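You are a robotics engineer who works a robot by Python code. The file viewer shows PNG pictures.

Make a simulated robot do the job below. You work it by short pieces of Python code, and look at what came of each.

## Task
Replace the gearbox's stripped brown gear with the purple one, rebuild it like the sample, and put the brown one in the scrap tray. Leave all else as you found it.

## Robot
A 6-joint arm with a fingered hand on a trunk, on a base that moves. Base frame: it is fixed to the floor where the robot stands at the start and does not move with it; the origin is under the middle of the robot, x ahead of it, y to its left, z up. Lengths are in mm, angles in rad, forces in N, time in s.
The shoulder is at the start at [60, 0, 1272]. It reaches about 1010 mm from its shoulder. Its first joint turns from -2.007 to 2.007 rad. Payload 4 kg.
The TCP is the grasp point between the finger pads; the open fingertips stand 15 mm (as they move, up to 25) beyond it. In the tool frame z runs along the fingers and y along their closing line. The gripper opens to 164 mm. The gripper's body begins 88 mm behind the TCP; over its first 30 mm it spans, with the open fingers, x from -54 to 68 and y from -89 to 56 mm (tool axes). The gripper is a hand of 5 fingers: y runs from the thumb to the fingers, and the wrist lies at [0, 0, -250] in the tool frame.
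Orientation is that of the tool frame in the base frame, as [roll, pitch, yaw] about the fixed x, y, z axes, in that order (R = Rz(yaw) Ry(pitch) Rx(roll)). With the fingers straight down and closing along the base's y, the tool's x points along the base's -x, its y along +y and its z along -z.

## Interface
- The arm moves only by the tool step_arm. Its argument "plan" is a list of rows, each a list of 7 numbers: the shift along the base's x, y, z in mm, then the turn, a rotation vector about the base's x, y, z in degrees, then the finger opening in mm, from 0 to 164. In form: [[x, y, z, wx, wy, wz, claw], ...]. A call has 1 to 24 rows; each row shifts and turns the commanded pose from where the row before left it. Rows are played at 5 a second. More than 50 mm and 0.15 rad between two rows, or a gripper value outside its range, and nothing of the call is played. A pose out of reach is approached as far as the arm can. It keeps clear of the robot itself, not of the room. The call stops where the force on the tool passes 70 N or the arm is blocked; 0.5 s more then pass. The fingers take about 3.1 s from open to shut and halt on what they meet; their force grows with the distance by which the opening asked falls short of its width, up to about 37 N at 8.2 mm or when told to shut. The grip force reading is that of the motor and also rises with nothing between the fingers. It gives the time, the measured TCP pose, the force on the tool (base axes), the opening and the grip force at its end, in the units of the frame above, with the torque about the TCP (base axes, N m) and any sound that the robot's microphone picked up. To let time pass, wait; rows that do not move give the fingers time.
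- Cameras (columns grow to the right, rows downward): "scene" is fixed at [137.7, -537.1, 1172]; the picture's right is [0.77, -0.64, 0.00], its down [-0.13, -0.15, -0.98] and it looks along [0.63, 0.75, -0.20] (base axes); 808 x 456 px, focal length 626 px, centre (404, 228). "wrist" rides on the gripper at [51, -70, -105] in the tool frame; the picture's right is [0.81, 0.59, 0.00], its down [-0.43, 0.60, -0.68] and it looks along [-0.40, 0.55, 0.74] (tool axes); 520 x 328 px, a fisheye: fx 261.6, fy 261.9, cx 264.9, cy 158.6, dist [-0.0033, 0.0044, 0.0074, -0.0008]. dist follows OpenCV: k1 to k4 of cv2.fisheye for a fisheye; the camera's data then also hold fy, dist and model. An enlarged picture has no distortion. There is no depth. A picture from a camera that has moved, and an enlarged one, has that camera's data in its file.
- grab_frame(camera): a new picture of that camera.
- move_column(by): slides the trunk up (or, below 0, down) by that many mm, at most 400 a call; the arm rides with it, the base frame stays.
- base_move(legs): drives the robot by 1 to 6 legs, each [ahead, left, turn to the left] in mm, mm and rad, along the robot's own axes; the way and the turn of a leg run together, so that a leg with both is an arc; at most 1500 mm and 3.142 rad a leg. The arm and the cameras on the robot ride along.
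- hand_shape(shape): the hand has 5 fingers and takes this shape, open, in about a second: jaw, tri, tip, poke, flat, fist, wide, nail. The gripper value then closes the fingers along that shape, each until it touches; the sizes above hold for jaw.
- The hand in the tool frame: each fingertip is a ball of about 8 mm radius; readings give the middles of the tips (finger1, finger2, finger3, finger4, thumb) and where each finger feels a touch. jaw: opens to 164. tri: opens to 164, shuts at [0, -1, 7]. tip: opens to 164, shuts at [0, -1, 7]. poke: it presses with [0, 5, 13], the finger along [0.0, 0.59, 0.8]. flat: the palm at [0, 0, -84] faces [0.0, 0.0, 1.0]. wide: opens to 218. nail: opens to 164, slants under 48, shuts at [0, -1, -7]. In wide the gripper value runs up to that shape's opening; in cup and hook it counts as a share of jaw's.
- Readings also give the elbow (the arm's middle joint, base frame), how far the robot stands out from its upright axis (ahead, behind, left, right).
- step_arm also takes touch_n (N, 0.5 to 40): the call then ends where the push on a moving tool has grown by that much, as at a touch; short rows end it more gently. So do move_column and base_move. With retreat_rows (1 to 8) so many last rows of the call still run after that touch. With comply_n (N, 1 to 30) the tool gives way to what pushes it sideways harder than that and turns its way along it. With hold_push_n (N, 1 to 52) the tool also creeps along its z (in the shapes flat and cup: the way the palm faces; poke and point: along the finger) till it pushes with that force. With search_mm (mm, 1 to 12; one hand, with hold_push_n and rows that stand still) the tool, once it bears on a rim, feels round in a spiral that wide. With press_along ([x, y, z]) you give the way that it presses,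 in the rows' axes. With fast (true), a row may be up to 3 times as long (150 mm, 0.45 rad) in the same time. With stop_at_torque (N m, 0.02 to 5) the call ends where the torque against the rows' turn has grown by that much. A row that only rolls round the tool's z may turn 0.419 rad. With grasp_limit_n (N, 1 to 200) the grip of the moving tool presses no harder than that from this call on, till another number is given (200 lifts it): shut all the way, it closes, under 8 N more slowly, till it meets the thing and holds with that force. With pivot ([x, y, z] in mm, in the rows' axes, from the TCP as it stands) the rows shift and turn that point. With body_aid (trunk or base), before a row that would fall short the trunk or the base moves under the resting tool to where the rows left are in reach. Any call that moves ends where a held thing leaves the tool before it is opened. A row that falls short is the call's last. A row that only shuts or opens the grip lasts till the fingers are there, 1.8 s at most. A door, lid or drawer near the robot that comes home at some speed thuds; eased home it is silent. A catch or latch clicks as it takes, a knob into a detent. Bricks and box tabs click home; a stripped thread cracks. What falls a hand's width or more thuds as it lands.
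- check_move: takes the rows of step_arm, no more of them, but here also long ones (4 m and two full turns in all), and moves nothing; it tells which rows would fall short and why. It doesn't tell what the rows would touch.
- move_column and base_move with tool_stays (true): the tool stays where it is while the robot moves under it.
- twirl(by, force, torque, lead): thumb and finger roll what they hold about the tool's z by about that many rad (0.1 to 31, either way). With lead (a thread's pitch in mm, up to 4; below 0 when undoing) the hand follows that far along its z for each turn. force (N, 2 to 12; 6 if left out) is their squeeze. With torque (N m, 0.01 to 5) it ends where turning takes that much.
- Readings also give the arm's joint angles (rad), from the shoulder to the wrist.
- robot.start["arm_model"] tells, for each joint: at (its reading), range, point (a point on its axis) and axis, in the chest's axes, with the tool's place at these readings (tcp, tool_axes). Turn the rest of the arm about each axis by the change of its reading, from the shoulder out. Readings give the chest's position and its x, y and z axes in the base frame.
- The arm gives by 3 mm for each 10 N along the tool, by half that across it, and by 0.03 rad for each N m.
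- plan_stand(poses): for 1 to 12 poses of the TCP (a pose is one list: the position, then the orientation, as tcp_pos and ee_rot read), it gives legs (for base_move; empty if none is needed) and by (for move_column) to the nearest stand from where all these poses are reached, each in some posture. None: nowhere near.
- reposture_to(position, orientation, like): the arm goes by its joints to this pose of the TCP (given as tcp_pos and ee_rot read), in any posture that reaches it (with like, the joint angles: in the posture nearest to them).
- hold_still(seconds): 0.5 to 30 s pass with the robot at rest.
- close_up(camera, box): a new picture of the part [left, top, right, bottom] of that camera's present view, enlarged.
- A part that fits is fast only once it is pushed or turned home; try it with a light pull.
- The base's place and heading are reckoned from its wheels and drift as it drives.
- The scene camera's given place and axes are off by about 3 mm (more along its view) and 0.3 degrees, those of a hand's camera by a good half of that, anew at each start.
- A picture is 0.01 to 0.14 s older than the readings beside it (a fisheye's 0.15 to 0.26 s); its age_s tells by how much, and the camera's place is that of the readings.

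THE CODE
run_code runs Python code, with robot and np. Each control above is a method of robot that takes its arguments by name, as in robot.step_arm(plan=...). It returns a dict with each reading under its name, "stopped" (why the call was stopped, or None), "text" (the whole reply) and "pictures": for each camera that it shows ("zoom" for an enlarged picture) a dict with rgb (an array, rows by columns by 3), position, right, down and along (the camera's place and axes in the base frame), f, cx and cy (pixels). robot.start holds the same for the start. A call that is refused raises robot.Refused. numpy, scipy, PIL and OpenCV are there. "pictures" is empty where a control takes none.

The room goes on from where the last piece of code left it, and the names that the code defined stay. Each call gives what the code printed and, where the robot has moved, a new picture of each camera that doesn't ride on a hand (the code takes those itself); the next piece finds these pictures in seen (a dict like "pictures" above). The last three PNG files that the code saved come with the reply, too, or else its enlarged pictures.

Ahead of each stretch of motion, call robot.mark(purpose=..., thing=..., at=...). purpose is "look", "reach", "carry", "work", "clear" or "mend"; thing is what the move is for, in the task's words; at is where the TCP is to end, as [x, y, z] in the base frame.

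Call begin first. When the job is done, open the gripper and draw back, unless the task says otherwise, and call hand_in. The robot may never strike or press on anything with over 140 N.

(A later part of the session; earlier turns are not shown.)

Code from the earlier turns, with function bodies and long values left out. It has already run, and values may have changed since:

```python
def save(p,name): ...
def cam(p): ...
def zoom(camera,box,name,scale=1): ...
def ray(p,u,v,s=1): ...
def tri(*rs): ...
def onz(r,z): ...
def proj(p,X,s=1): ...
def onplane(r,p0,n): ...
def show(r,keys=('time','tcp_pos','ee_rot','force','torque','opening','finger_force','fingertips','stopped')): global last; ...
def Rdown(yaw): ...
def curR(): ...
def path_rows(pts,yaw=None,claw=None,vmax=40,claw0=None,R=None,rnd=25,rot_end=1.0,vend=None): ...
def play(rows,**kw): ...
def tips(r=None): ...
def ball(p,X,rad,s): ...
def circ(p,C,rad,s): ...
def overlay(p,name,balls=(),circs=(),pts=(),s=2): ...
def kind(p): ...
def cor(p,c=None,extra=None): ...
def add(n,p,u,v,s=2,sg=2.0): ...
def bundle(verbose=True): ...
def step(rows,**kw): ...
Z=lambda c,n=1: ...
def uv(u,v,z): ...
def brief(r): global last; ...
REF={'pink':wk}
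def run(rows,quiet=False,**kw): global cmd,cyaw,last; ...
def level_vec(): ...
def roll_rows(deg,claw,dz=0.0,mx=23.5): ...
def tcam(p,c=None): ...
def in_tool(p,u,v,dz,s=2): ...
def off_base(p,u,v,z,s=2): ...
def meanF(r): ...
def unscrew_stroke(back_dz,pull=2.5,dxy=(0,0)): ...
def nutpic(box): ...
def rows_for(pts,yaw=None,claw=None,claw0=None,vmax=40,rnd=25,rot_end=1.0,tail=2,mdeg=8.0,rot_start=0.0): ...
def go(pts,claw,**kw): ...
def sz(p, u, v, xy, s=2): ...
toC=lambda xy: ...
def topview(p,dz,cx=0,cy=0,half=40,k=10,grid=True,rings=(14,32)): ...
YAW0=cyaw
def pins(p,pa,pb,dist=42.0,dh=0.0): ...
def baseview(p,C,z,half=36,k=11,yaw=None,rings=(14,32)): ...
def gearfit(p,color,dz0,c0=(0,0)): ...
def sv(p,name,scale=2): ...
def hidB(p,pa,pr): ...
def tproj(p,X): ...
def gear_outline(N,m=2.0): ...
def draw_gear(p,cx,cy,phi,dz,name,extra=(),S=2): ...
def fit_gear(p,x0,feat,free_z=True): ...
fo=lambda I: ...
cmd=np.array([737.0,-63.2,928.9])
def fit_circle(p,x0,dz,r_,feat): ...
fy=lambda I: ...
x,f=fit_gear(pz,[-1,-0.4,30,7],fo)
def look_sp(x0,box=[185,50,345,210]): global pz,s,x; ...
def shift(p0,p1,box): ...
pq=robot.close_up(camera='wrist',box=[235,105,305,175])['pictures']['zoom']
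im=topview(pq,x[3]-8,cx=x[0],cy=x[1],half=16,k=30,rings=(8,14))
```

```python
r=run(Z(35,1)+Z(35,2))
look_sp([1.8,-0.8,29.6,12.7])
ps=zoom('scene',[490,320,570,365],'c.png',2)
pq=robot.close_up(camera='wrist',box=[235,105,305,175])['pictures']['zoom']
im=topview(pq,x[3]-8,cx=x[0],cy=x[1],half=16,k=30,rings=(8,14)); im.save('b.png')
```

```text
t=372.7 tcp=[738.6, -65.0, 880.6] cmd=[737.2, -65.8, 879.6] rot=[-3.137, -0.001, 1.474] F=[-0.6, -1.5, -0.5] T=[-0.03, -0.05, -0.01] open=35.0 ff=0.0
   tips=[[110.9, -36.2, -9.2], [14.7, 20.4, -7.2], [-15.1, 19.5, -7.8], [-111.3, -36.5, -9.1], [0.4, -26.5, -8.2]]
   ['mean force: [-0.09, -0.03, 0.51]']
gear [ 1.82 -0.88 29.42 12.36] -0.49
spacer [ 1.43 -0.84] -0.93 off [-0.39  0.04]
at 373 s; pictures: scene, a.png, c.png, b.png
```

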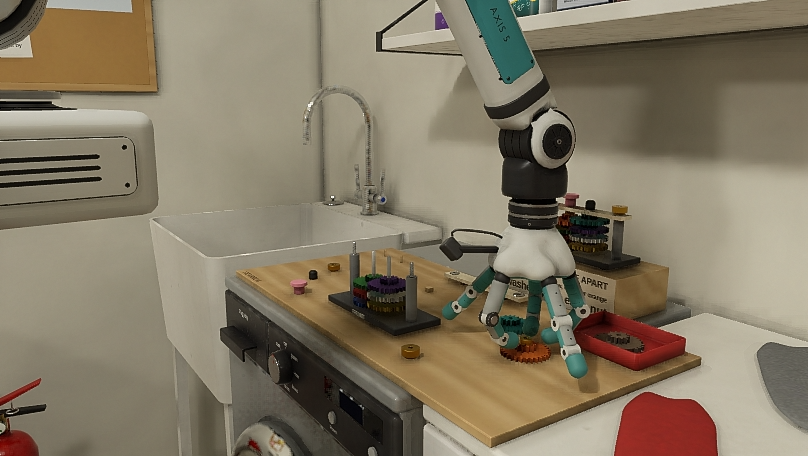

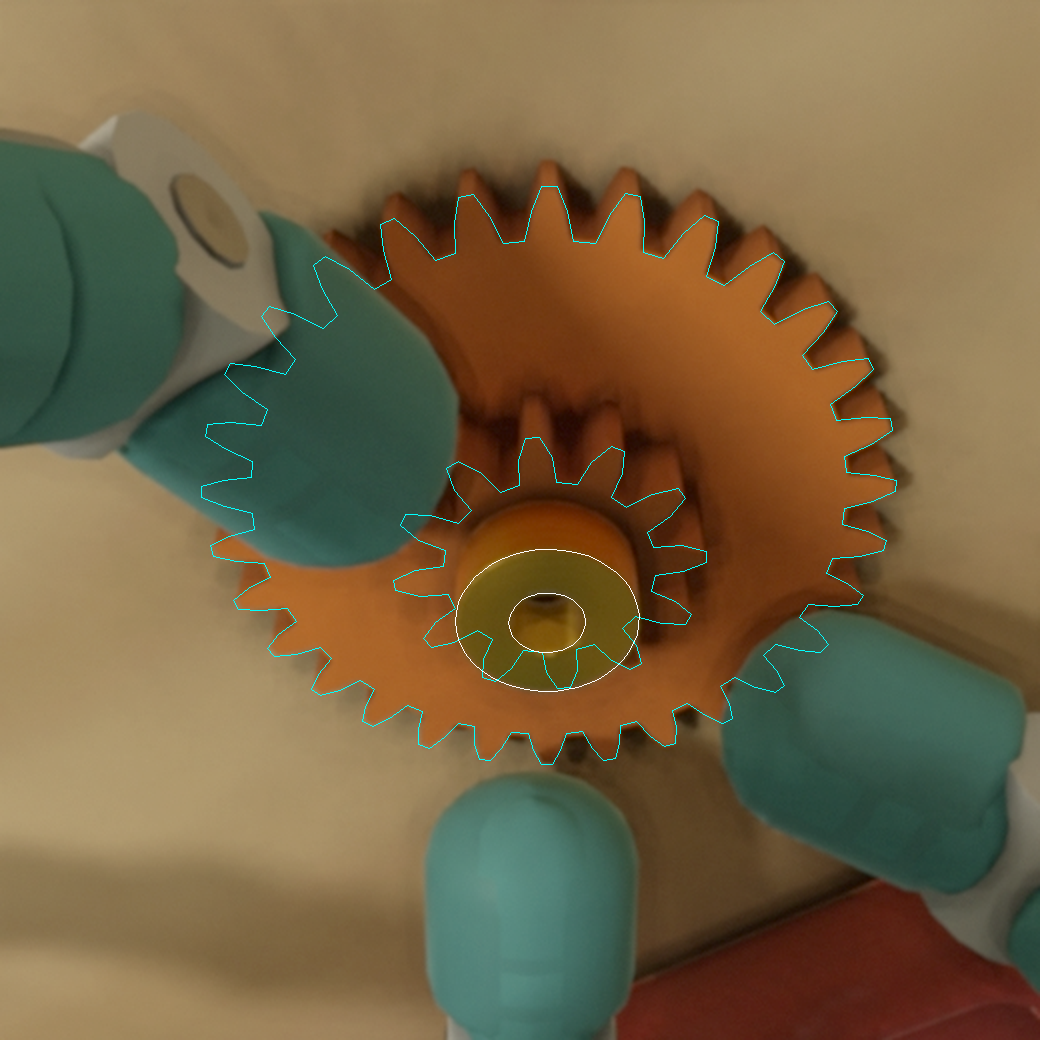

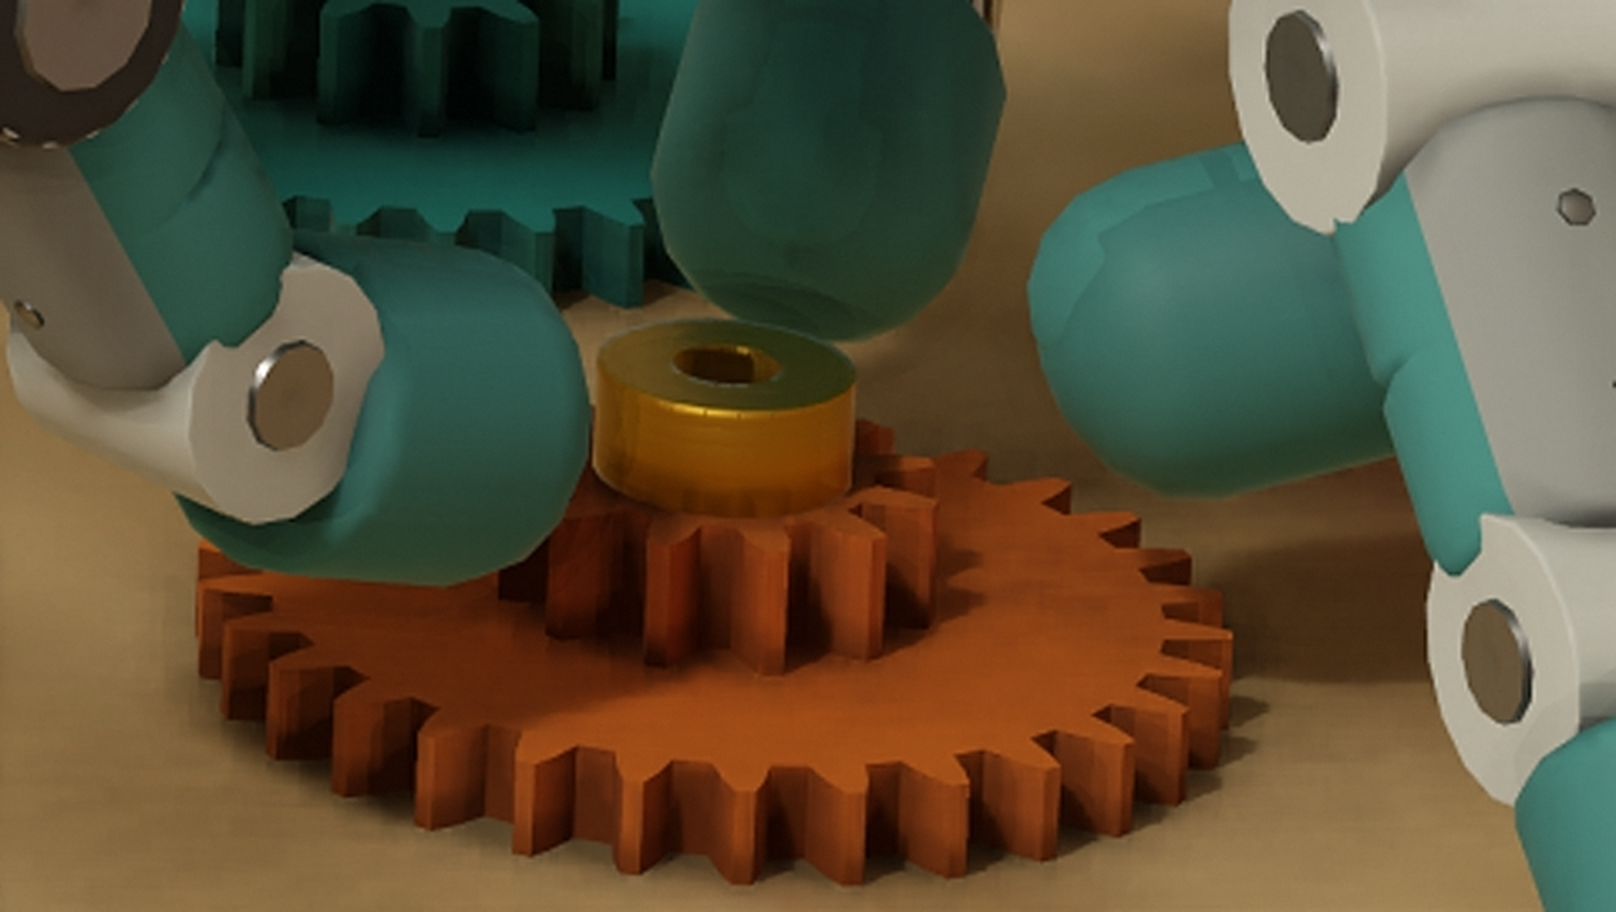

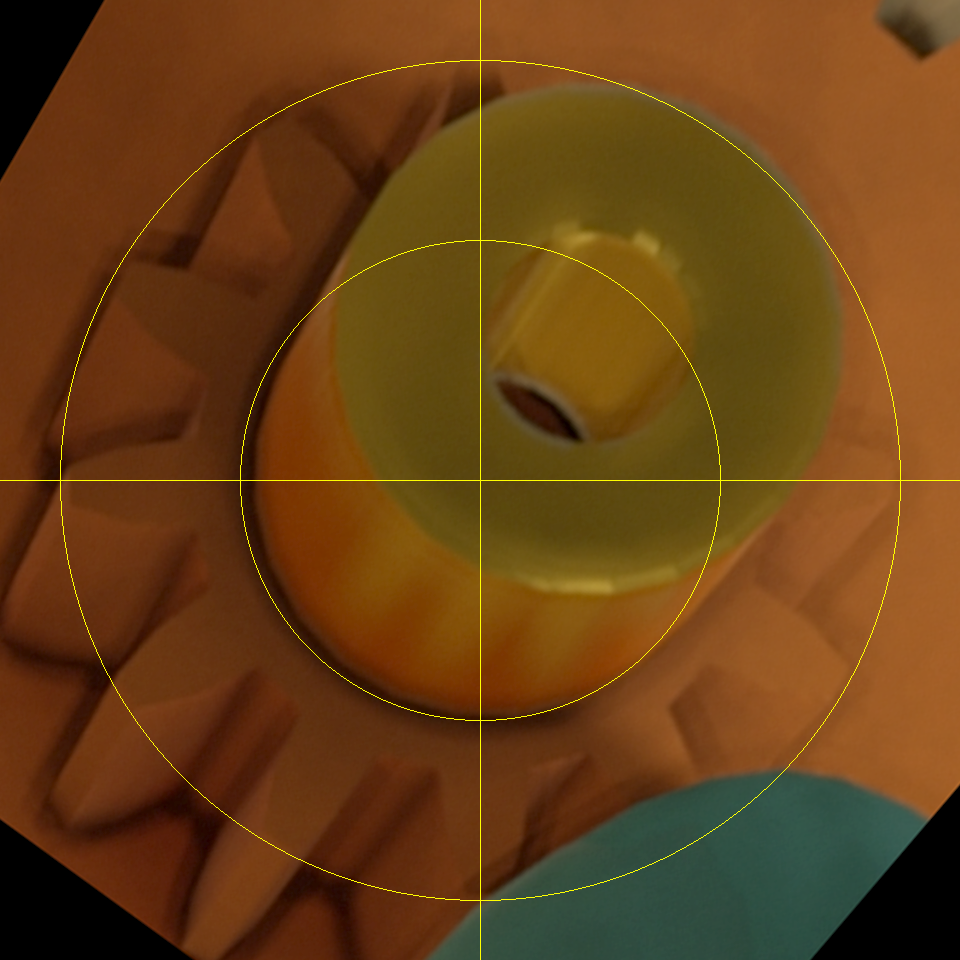

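```python
robot.mark(purpose='reach',thing='orange gear with brass spacer',at=[737.4,-64.3,867.0])
rows=[[0.1,0.75,-3.5,0,0,0,35]]*2+[[0,0,-1.5,0,0,0,35]]*5
r=run(rows,touch_n=4)
r=run(Z(0,4),grasp_limit_n=5,hold_push_n=7)
look_sp([0.3,-1,29.6,0])
```

```text
t=374.4 tcp=[739.3, -63.1, 867.5] cmd=[737.4, -64.3, 865.1] rot=[-3.137, -0.001, 1.474] F=[0.4, 0.8, 2.2] T=[-0.01, -0.03, 0.01] open=35.6 ff=0.1
   tips=[[110.9, -36.2, -9.2], [14.8, 19.9, -7.8], [-15.1, 19.5, -7.8], [-112.2, -36.4, -10.0], [0.4, -26.5, -8.2]]
   ['touch: [-, [14.1, 19.7, 0.1], [-15.1, 20.1, 0.2], -, [-0.2, -25.8, 0.2]]']
t=376.1 tcp=[739.3, -62.3, 866.3] cmd=[737.4, -64.3, 865.1] rot=[-3.139, 0.001, 1.473] F=[-1.2, 0.5, 5.8] T=[0.0, 0.01, 0.0] open=21.8 ff=5.1
   tips=[[102.6, -34.3, -3.1], [9.3, 13.3, -9.2], [-8.5, 12.9, -8.5], [-104.2, -34.2, -3.2], [0.1, -19.3, -8.9]]
   ['mean force: [-0.03, 0.43, 6.08]', 'touch: [-, [8.6, 9.3, -4.9], [-7.2, 9.8, -4.5], -, [0.3, -15.1, -5.7]]']
gear [-0.21 -2.21 29.3  -0.8 ] -0.36
spacer [-0.53 -2.64] -0.55 off [-0.32 -0.43]
at 376 s; pictures: scene, a.png
```

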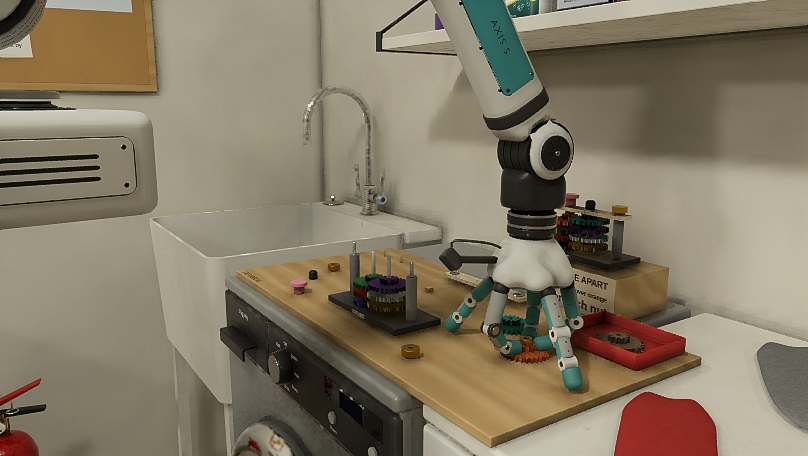

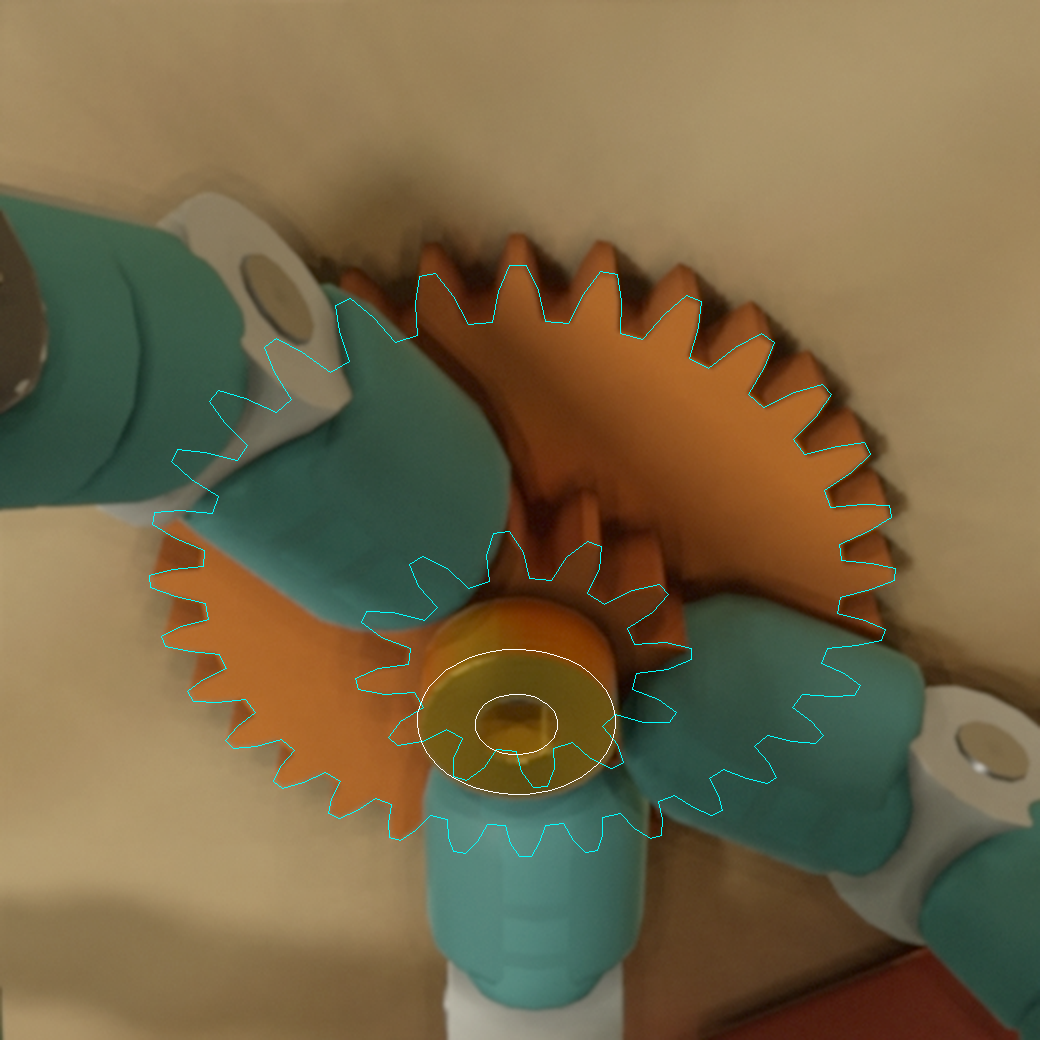

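```python
cmd[2]=863.4
robot.mark(purpose='carry',thing='orange gear with brass spacer',at=[693.6,194.5,921.0])
r=run([[0,0,1.5,0,0,0,0]]*3+[[0,0,2.5,0,0,0,0]]*2+Z(0,3))
look_sp([0,-1.5,29.6,0])
ps=zoom('scene',[490,320,570,365],'c.png',2)
```

```text
t=377.8 tcp=[737.1, -61.4, 873.9] cmd=[737.4, -64.3, 872.9] rot=[-3.137, -0.002, 1.473] F=[0.1, 0.1, 0.6] T=[-0.01, 0.03, -0.01] open=21.0 ff=4.8
   tips=[[93.5, -31.5, 1.9], [9.0, 12.3, -7.5], [-8.9, 12.8, -7.9], [-100.9, -32.3, -0.7], [-0.1, -18.8, -7.6]]
   ['mean force: [0.01, -0.05, 0.03]', 'touch: [-, [7.2, 7.9, -6.8], [-6.4, 8.1, -7.3], -, [0.1, -13.0, -7.9]]']
gear [-0.24 -1.96 29.01 -0.2 ] -0.33
spacer [-0.57 -2.36] -0.56 off [-0.33 -0.4 ]
at 378 s; pictures: scene, a.png, c.png
```

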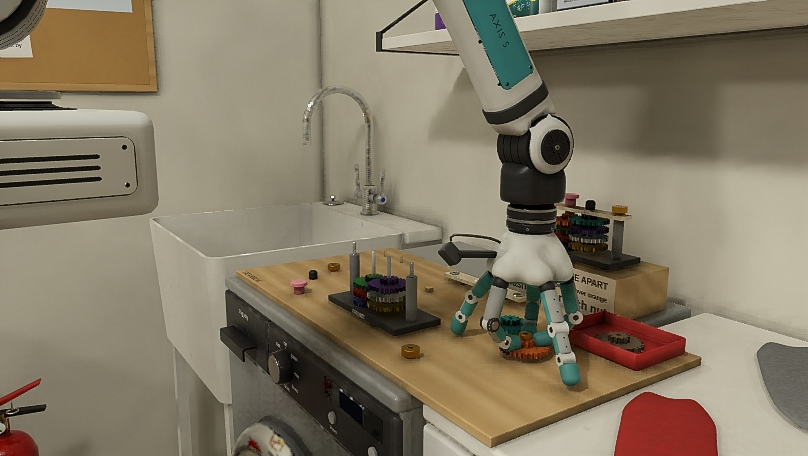

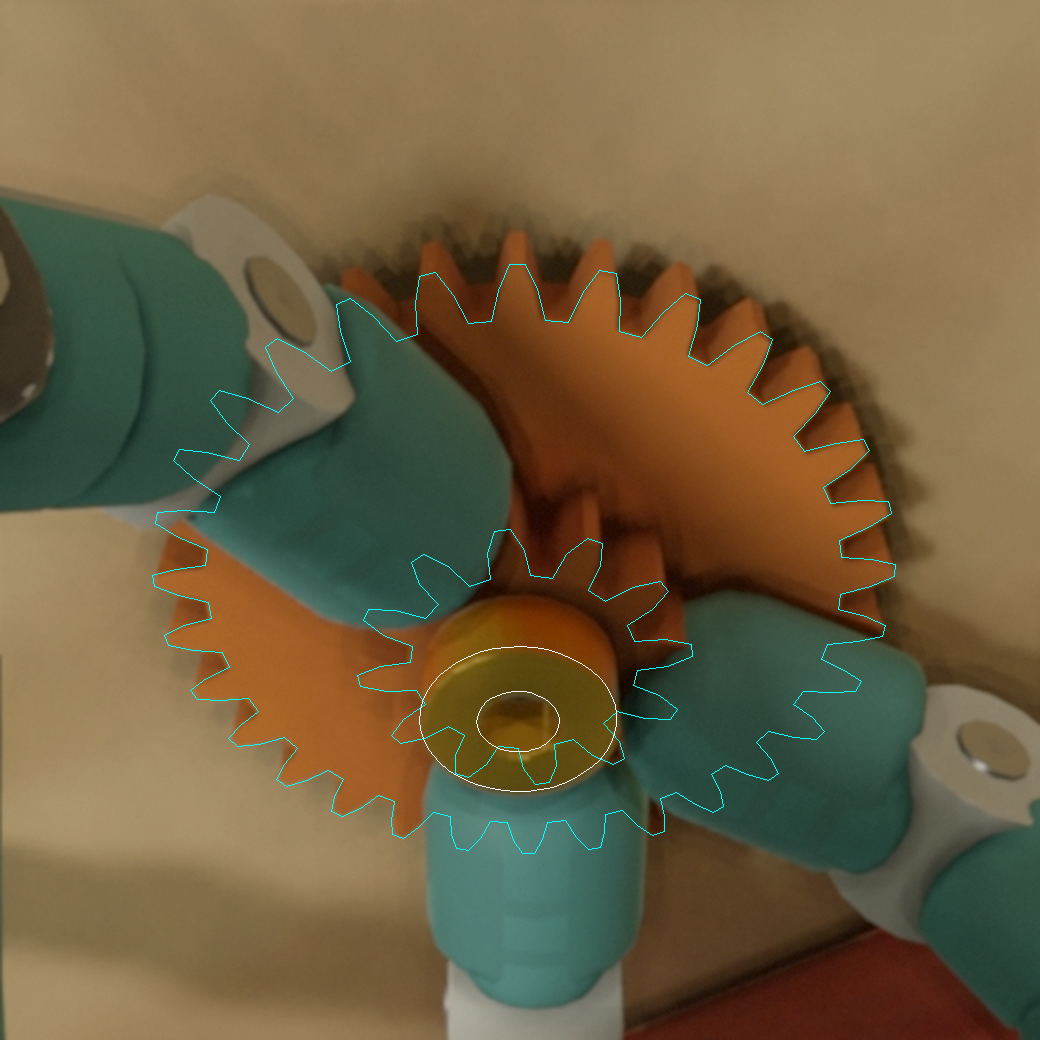

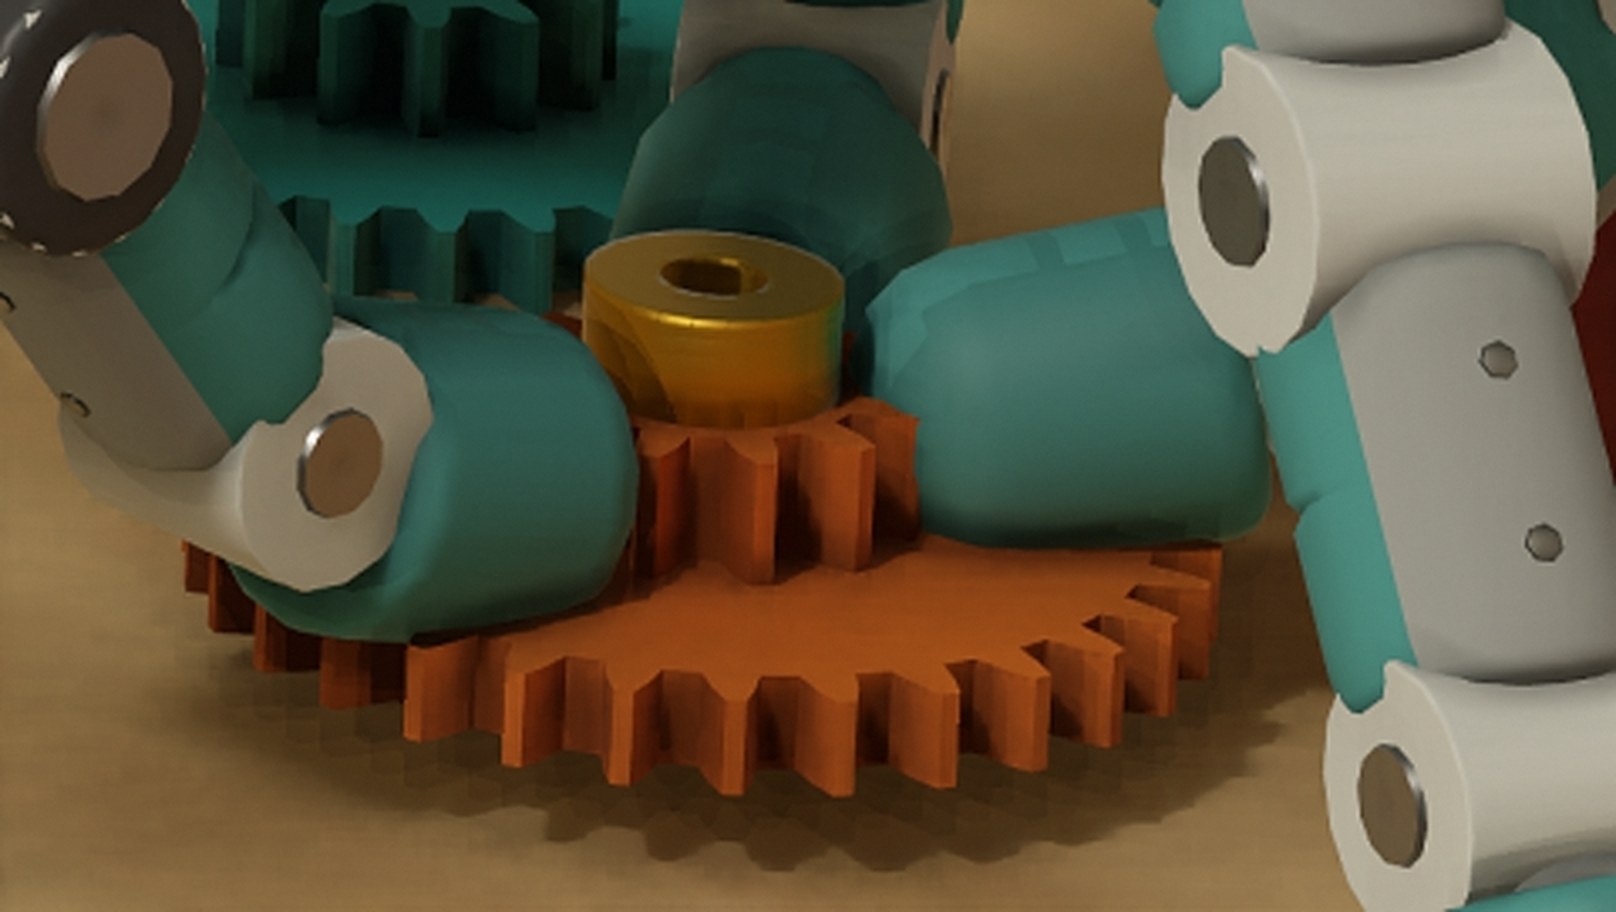

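```python
r=robot.hold_still(seconds=2); brief(r)
look_sp([-0.2,-2,29,-0.2])
```

```text
t=379.8 tcp=[737.1, -61.4, 873.9] cmd=[737.4, -64.3, 872.9] rot=[-3.137, -0.002, 1.473] F=[0.0, -0.2, 0.2] T=[0.01, 0.01, 0.02] open=21.0 ff=5.4
   tips=[[93.5, -31.5, 1.9], [9.0, 12.3, -7.5], [-8.9, 12.8, -7.9], [-100.9, -32.3, -0.7], [-0.1, -18.8, -7.6]]
   ['mean force: [-0.04, -0.06, -0.27]', 'touch: [-, [6.6, 6.7, -7.8], [-6.5, 8.9, -7.0], -, [-0.4, -13.0, -7.9]]']
gear [-0.23 -1.97 28.99 -0.2 ] -0.34
spacer [-0.55 -2.36] -0.58 off [-0.32 -0.39]
at 380 s; pictures: scene, a.png
```

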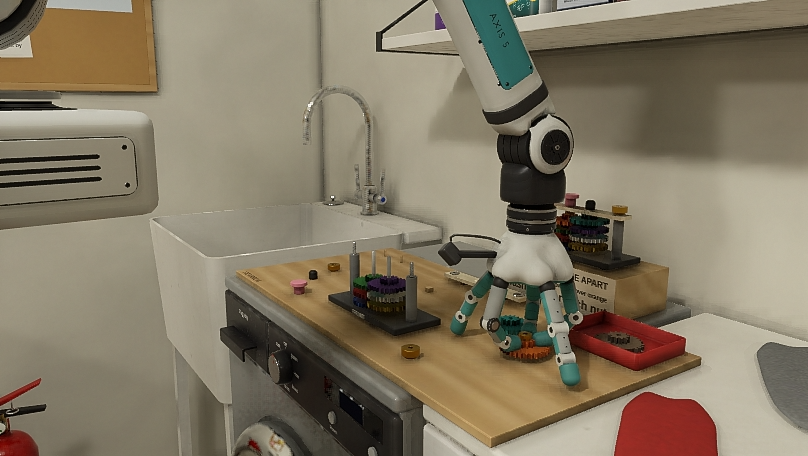

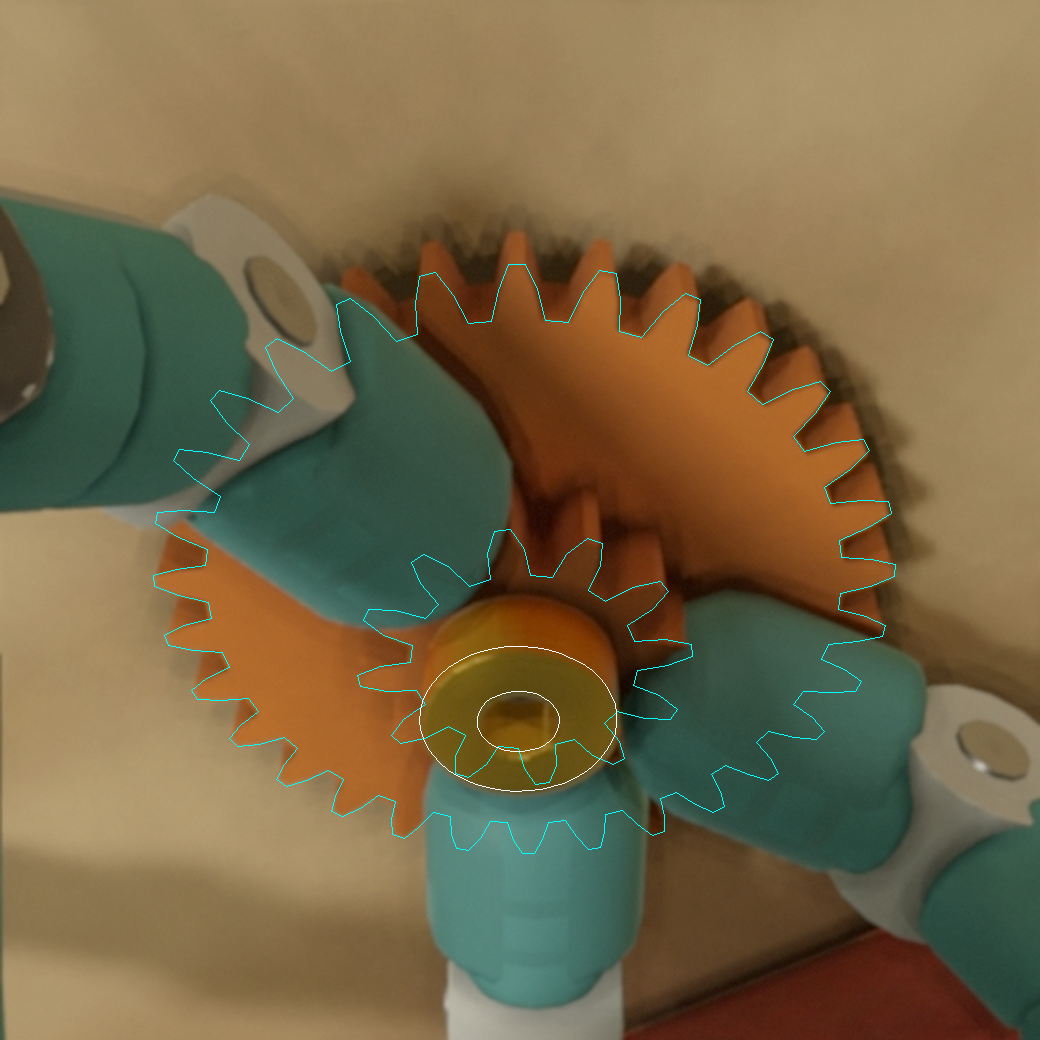

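```python
r=go([[737,-60,958],[724,20,983],[694.2,194.5,983],[694.2,194.5,964.0]],claw=0,yaw=YAW0-0.5,vmax=24,rnd=30,tail=3)
ps=zoom('scene',[322,215,447,285],'s1.png',2)
look_sp([-0.2,-2,29,-0.2])
pw=zoom('wrist',[170,40,370,240],'w1.png',2)
```

```text
t=384.5 tcp=[695.1, 196.3, 964.6] cmd=[694.2, 194.5, 964.0] rot=[-3.141, -0.004, 1.472] F=[0.3, -0.5, -0.3] T=[0.02, -0.03, 0.01] open=21.0 ff=4.6
   tips=[[93.5, -31.5, 1.9], [9.0, 12.3, -7.5], [-8.9, 12.8, -7.9], [-100.9, -32.3, -0.7], [-0.1, -18.8, -7.6]]
   ['mean force: [0.07, -0.06, -0.3]', 'touch: [-, [7.1, 6.6, -6.9], [-7.7, 8.1, -7.2], -, [0.2, -13.0, -7.5]]']
gear [ 0.28 -2.59 28.66 -0.79] -0.19
spacer [-0.19 -2.79] -0.69 off [-0.48 -0.2 ]
at 385 s; pictures: scene, s1.png, a.png, w1.png
```

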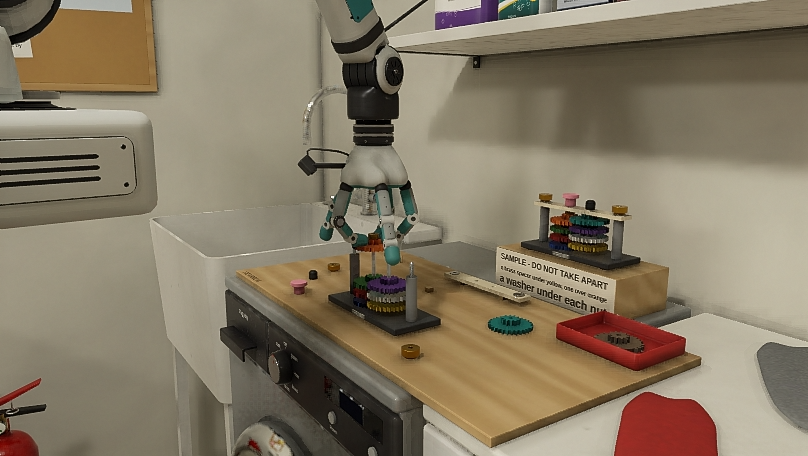

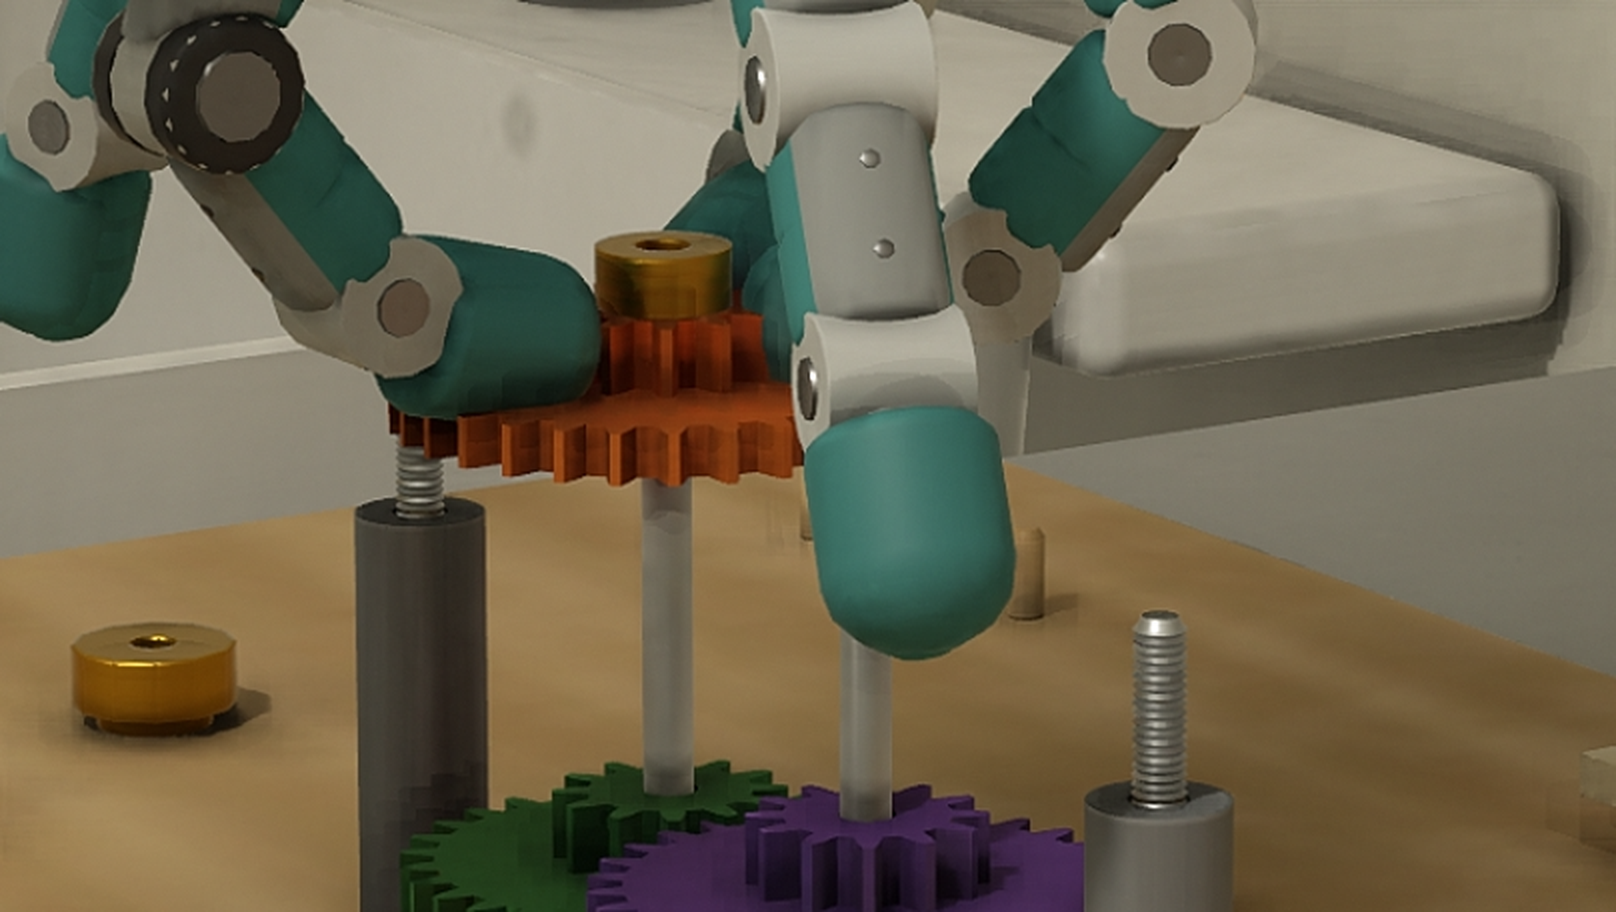

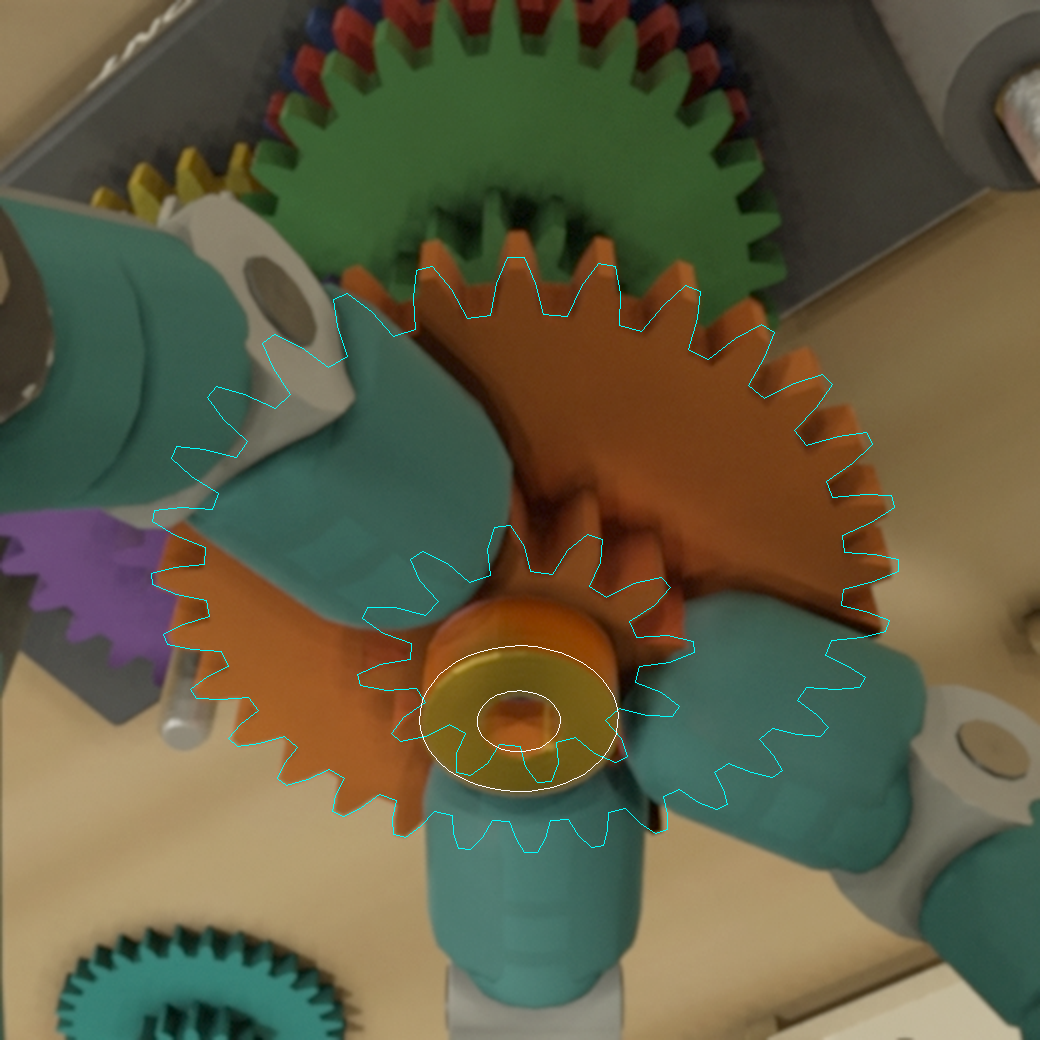

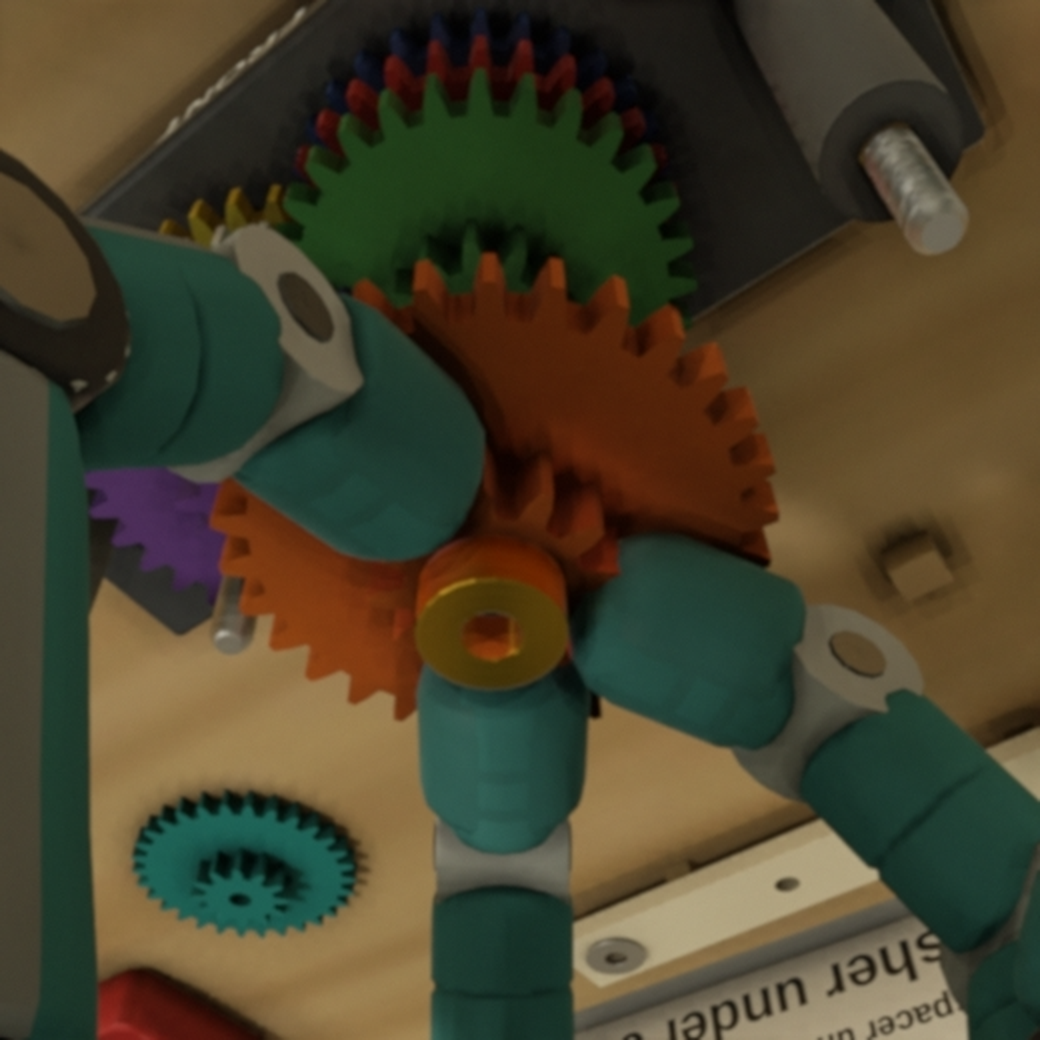

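```python
def hidA(p,pb,pl):
    dz,b,l=pins(p,pb,pl,dist=99.2,dh=-3.1)
    return round(dz,1),(b+(l-b)*42/99.2).round(2),round(np.degrees(np.arctan2(*(l-b)[::-1])),2)
print('now',hidA(pw,(229,636),(940,229)),'spacer',in_tool(pw,491,634,-15.2).round(2))
print('ref',hidA(REF['orange'],(251,626),(970,224)),'spacer',in_tool(REF['orange'],504,628,-14.5).round(2))
sv(REF['orange_s'],'c.png')
```

```text
now (12.0, array([-2.19, -2.2 ]), np.float64(-0.15)) spacer [ -0.57  -2.13 -15.2 ]
ref (13.2, array([ 0.53, -0.68]), np.float64(0.36)) spacer [  0.64  -1.5  -14.5 ]
at 385 s; pictures: c.png
```

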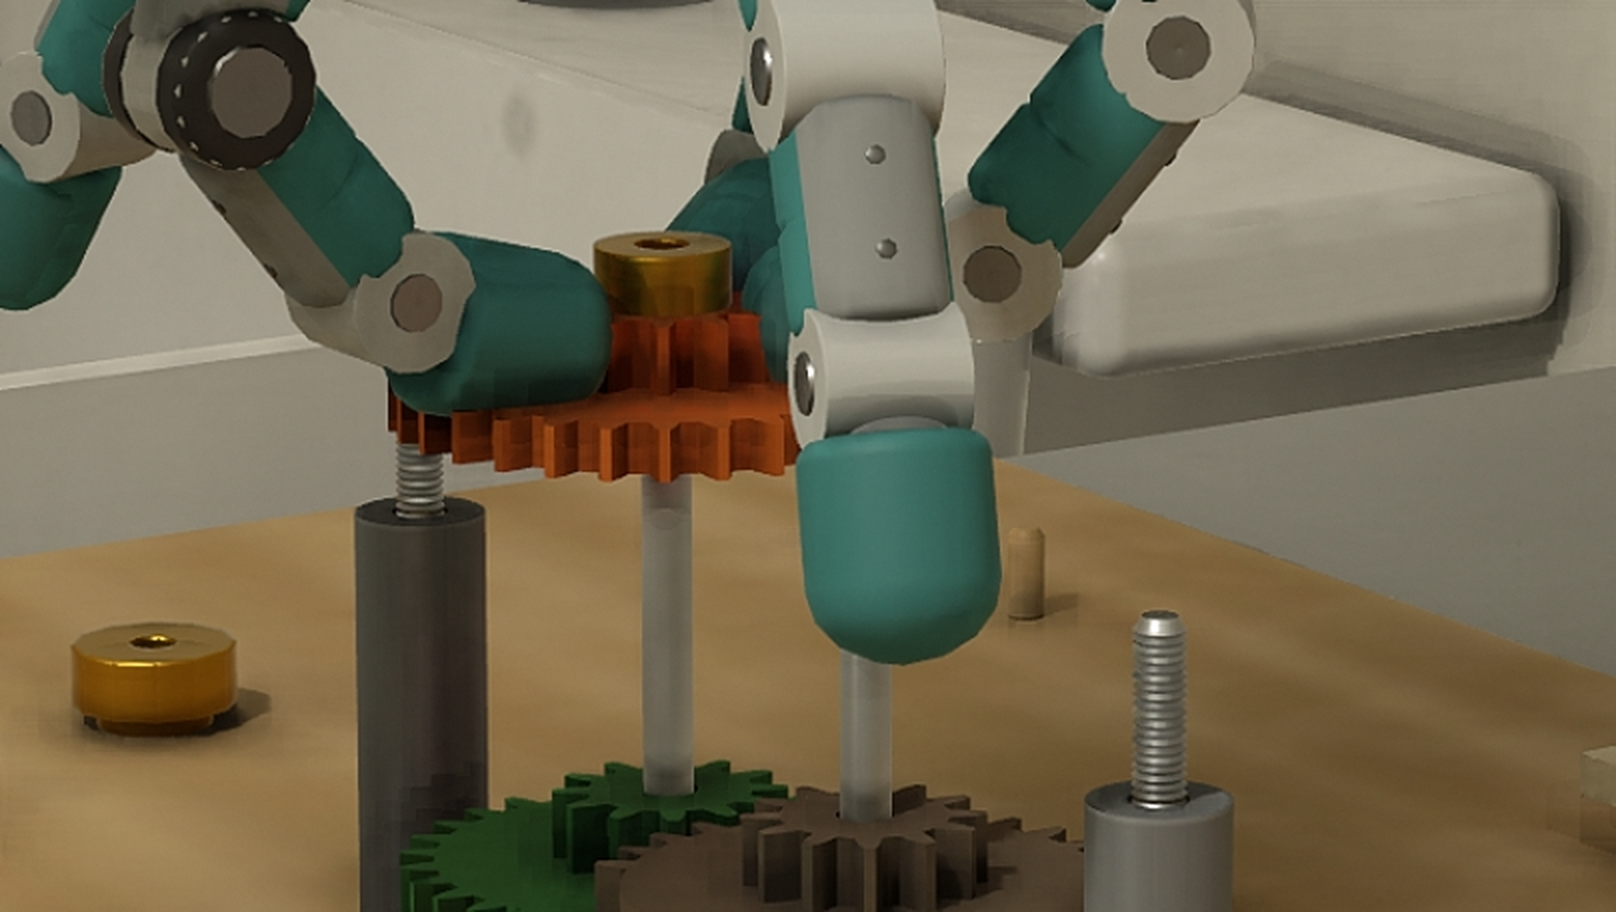

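```python
r=run([[-0.4,-0.95,-1,0,0,-0.4,0]]*2+Z(0,3))
ps=zoom('scene',[322,215,447,285],'s1.png',2)
pw=zoom('wrist',[170,40,370,240],'w1.png',2)
```

```text
t=385.6 tcp=[694.2, 196.1, 963.1] cmd=[693.4, 192.6, 962.0] rot=[-3.14, -0.002, 1.456] F=[0.7, -0.2, 0.1] T=[0.0, 0.0, 0.01] open=20.6 ff=5.1
   tips=[[93.5, -31.5, 1.9], [9.0, 12.3, -7.5], [-9.9, 12.9, -8.1], [-100.9, -32.3, -0.7], [-0.1, -18.8, -7.6]]
   ['mean force: [-0.03, -0.05, 0.13]', 'touch: [-, [7.1, 7.2, -7.8], [-8.6, 7.3, -6.8], -, [0.6, -13.8, -8.1]]']
at 386 s; pictures: scene, s1.png, w1.png
```

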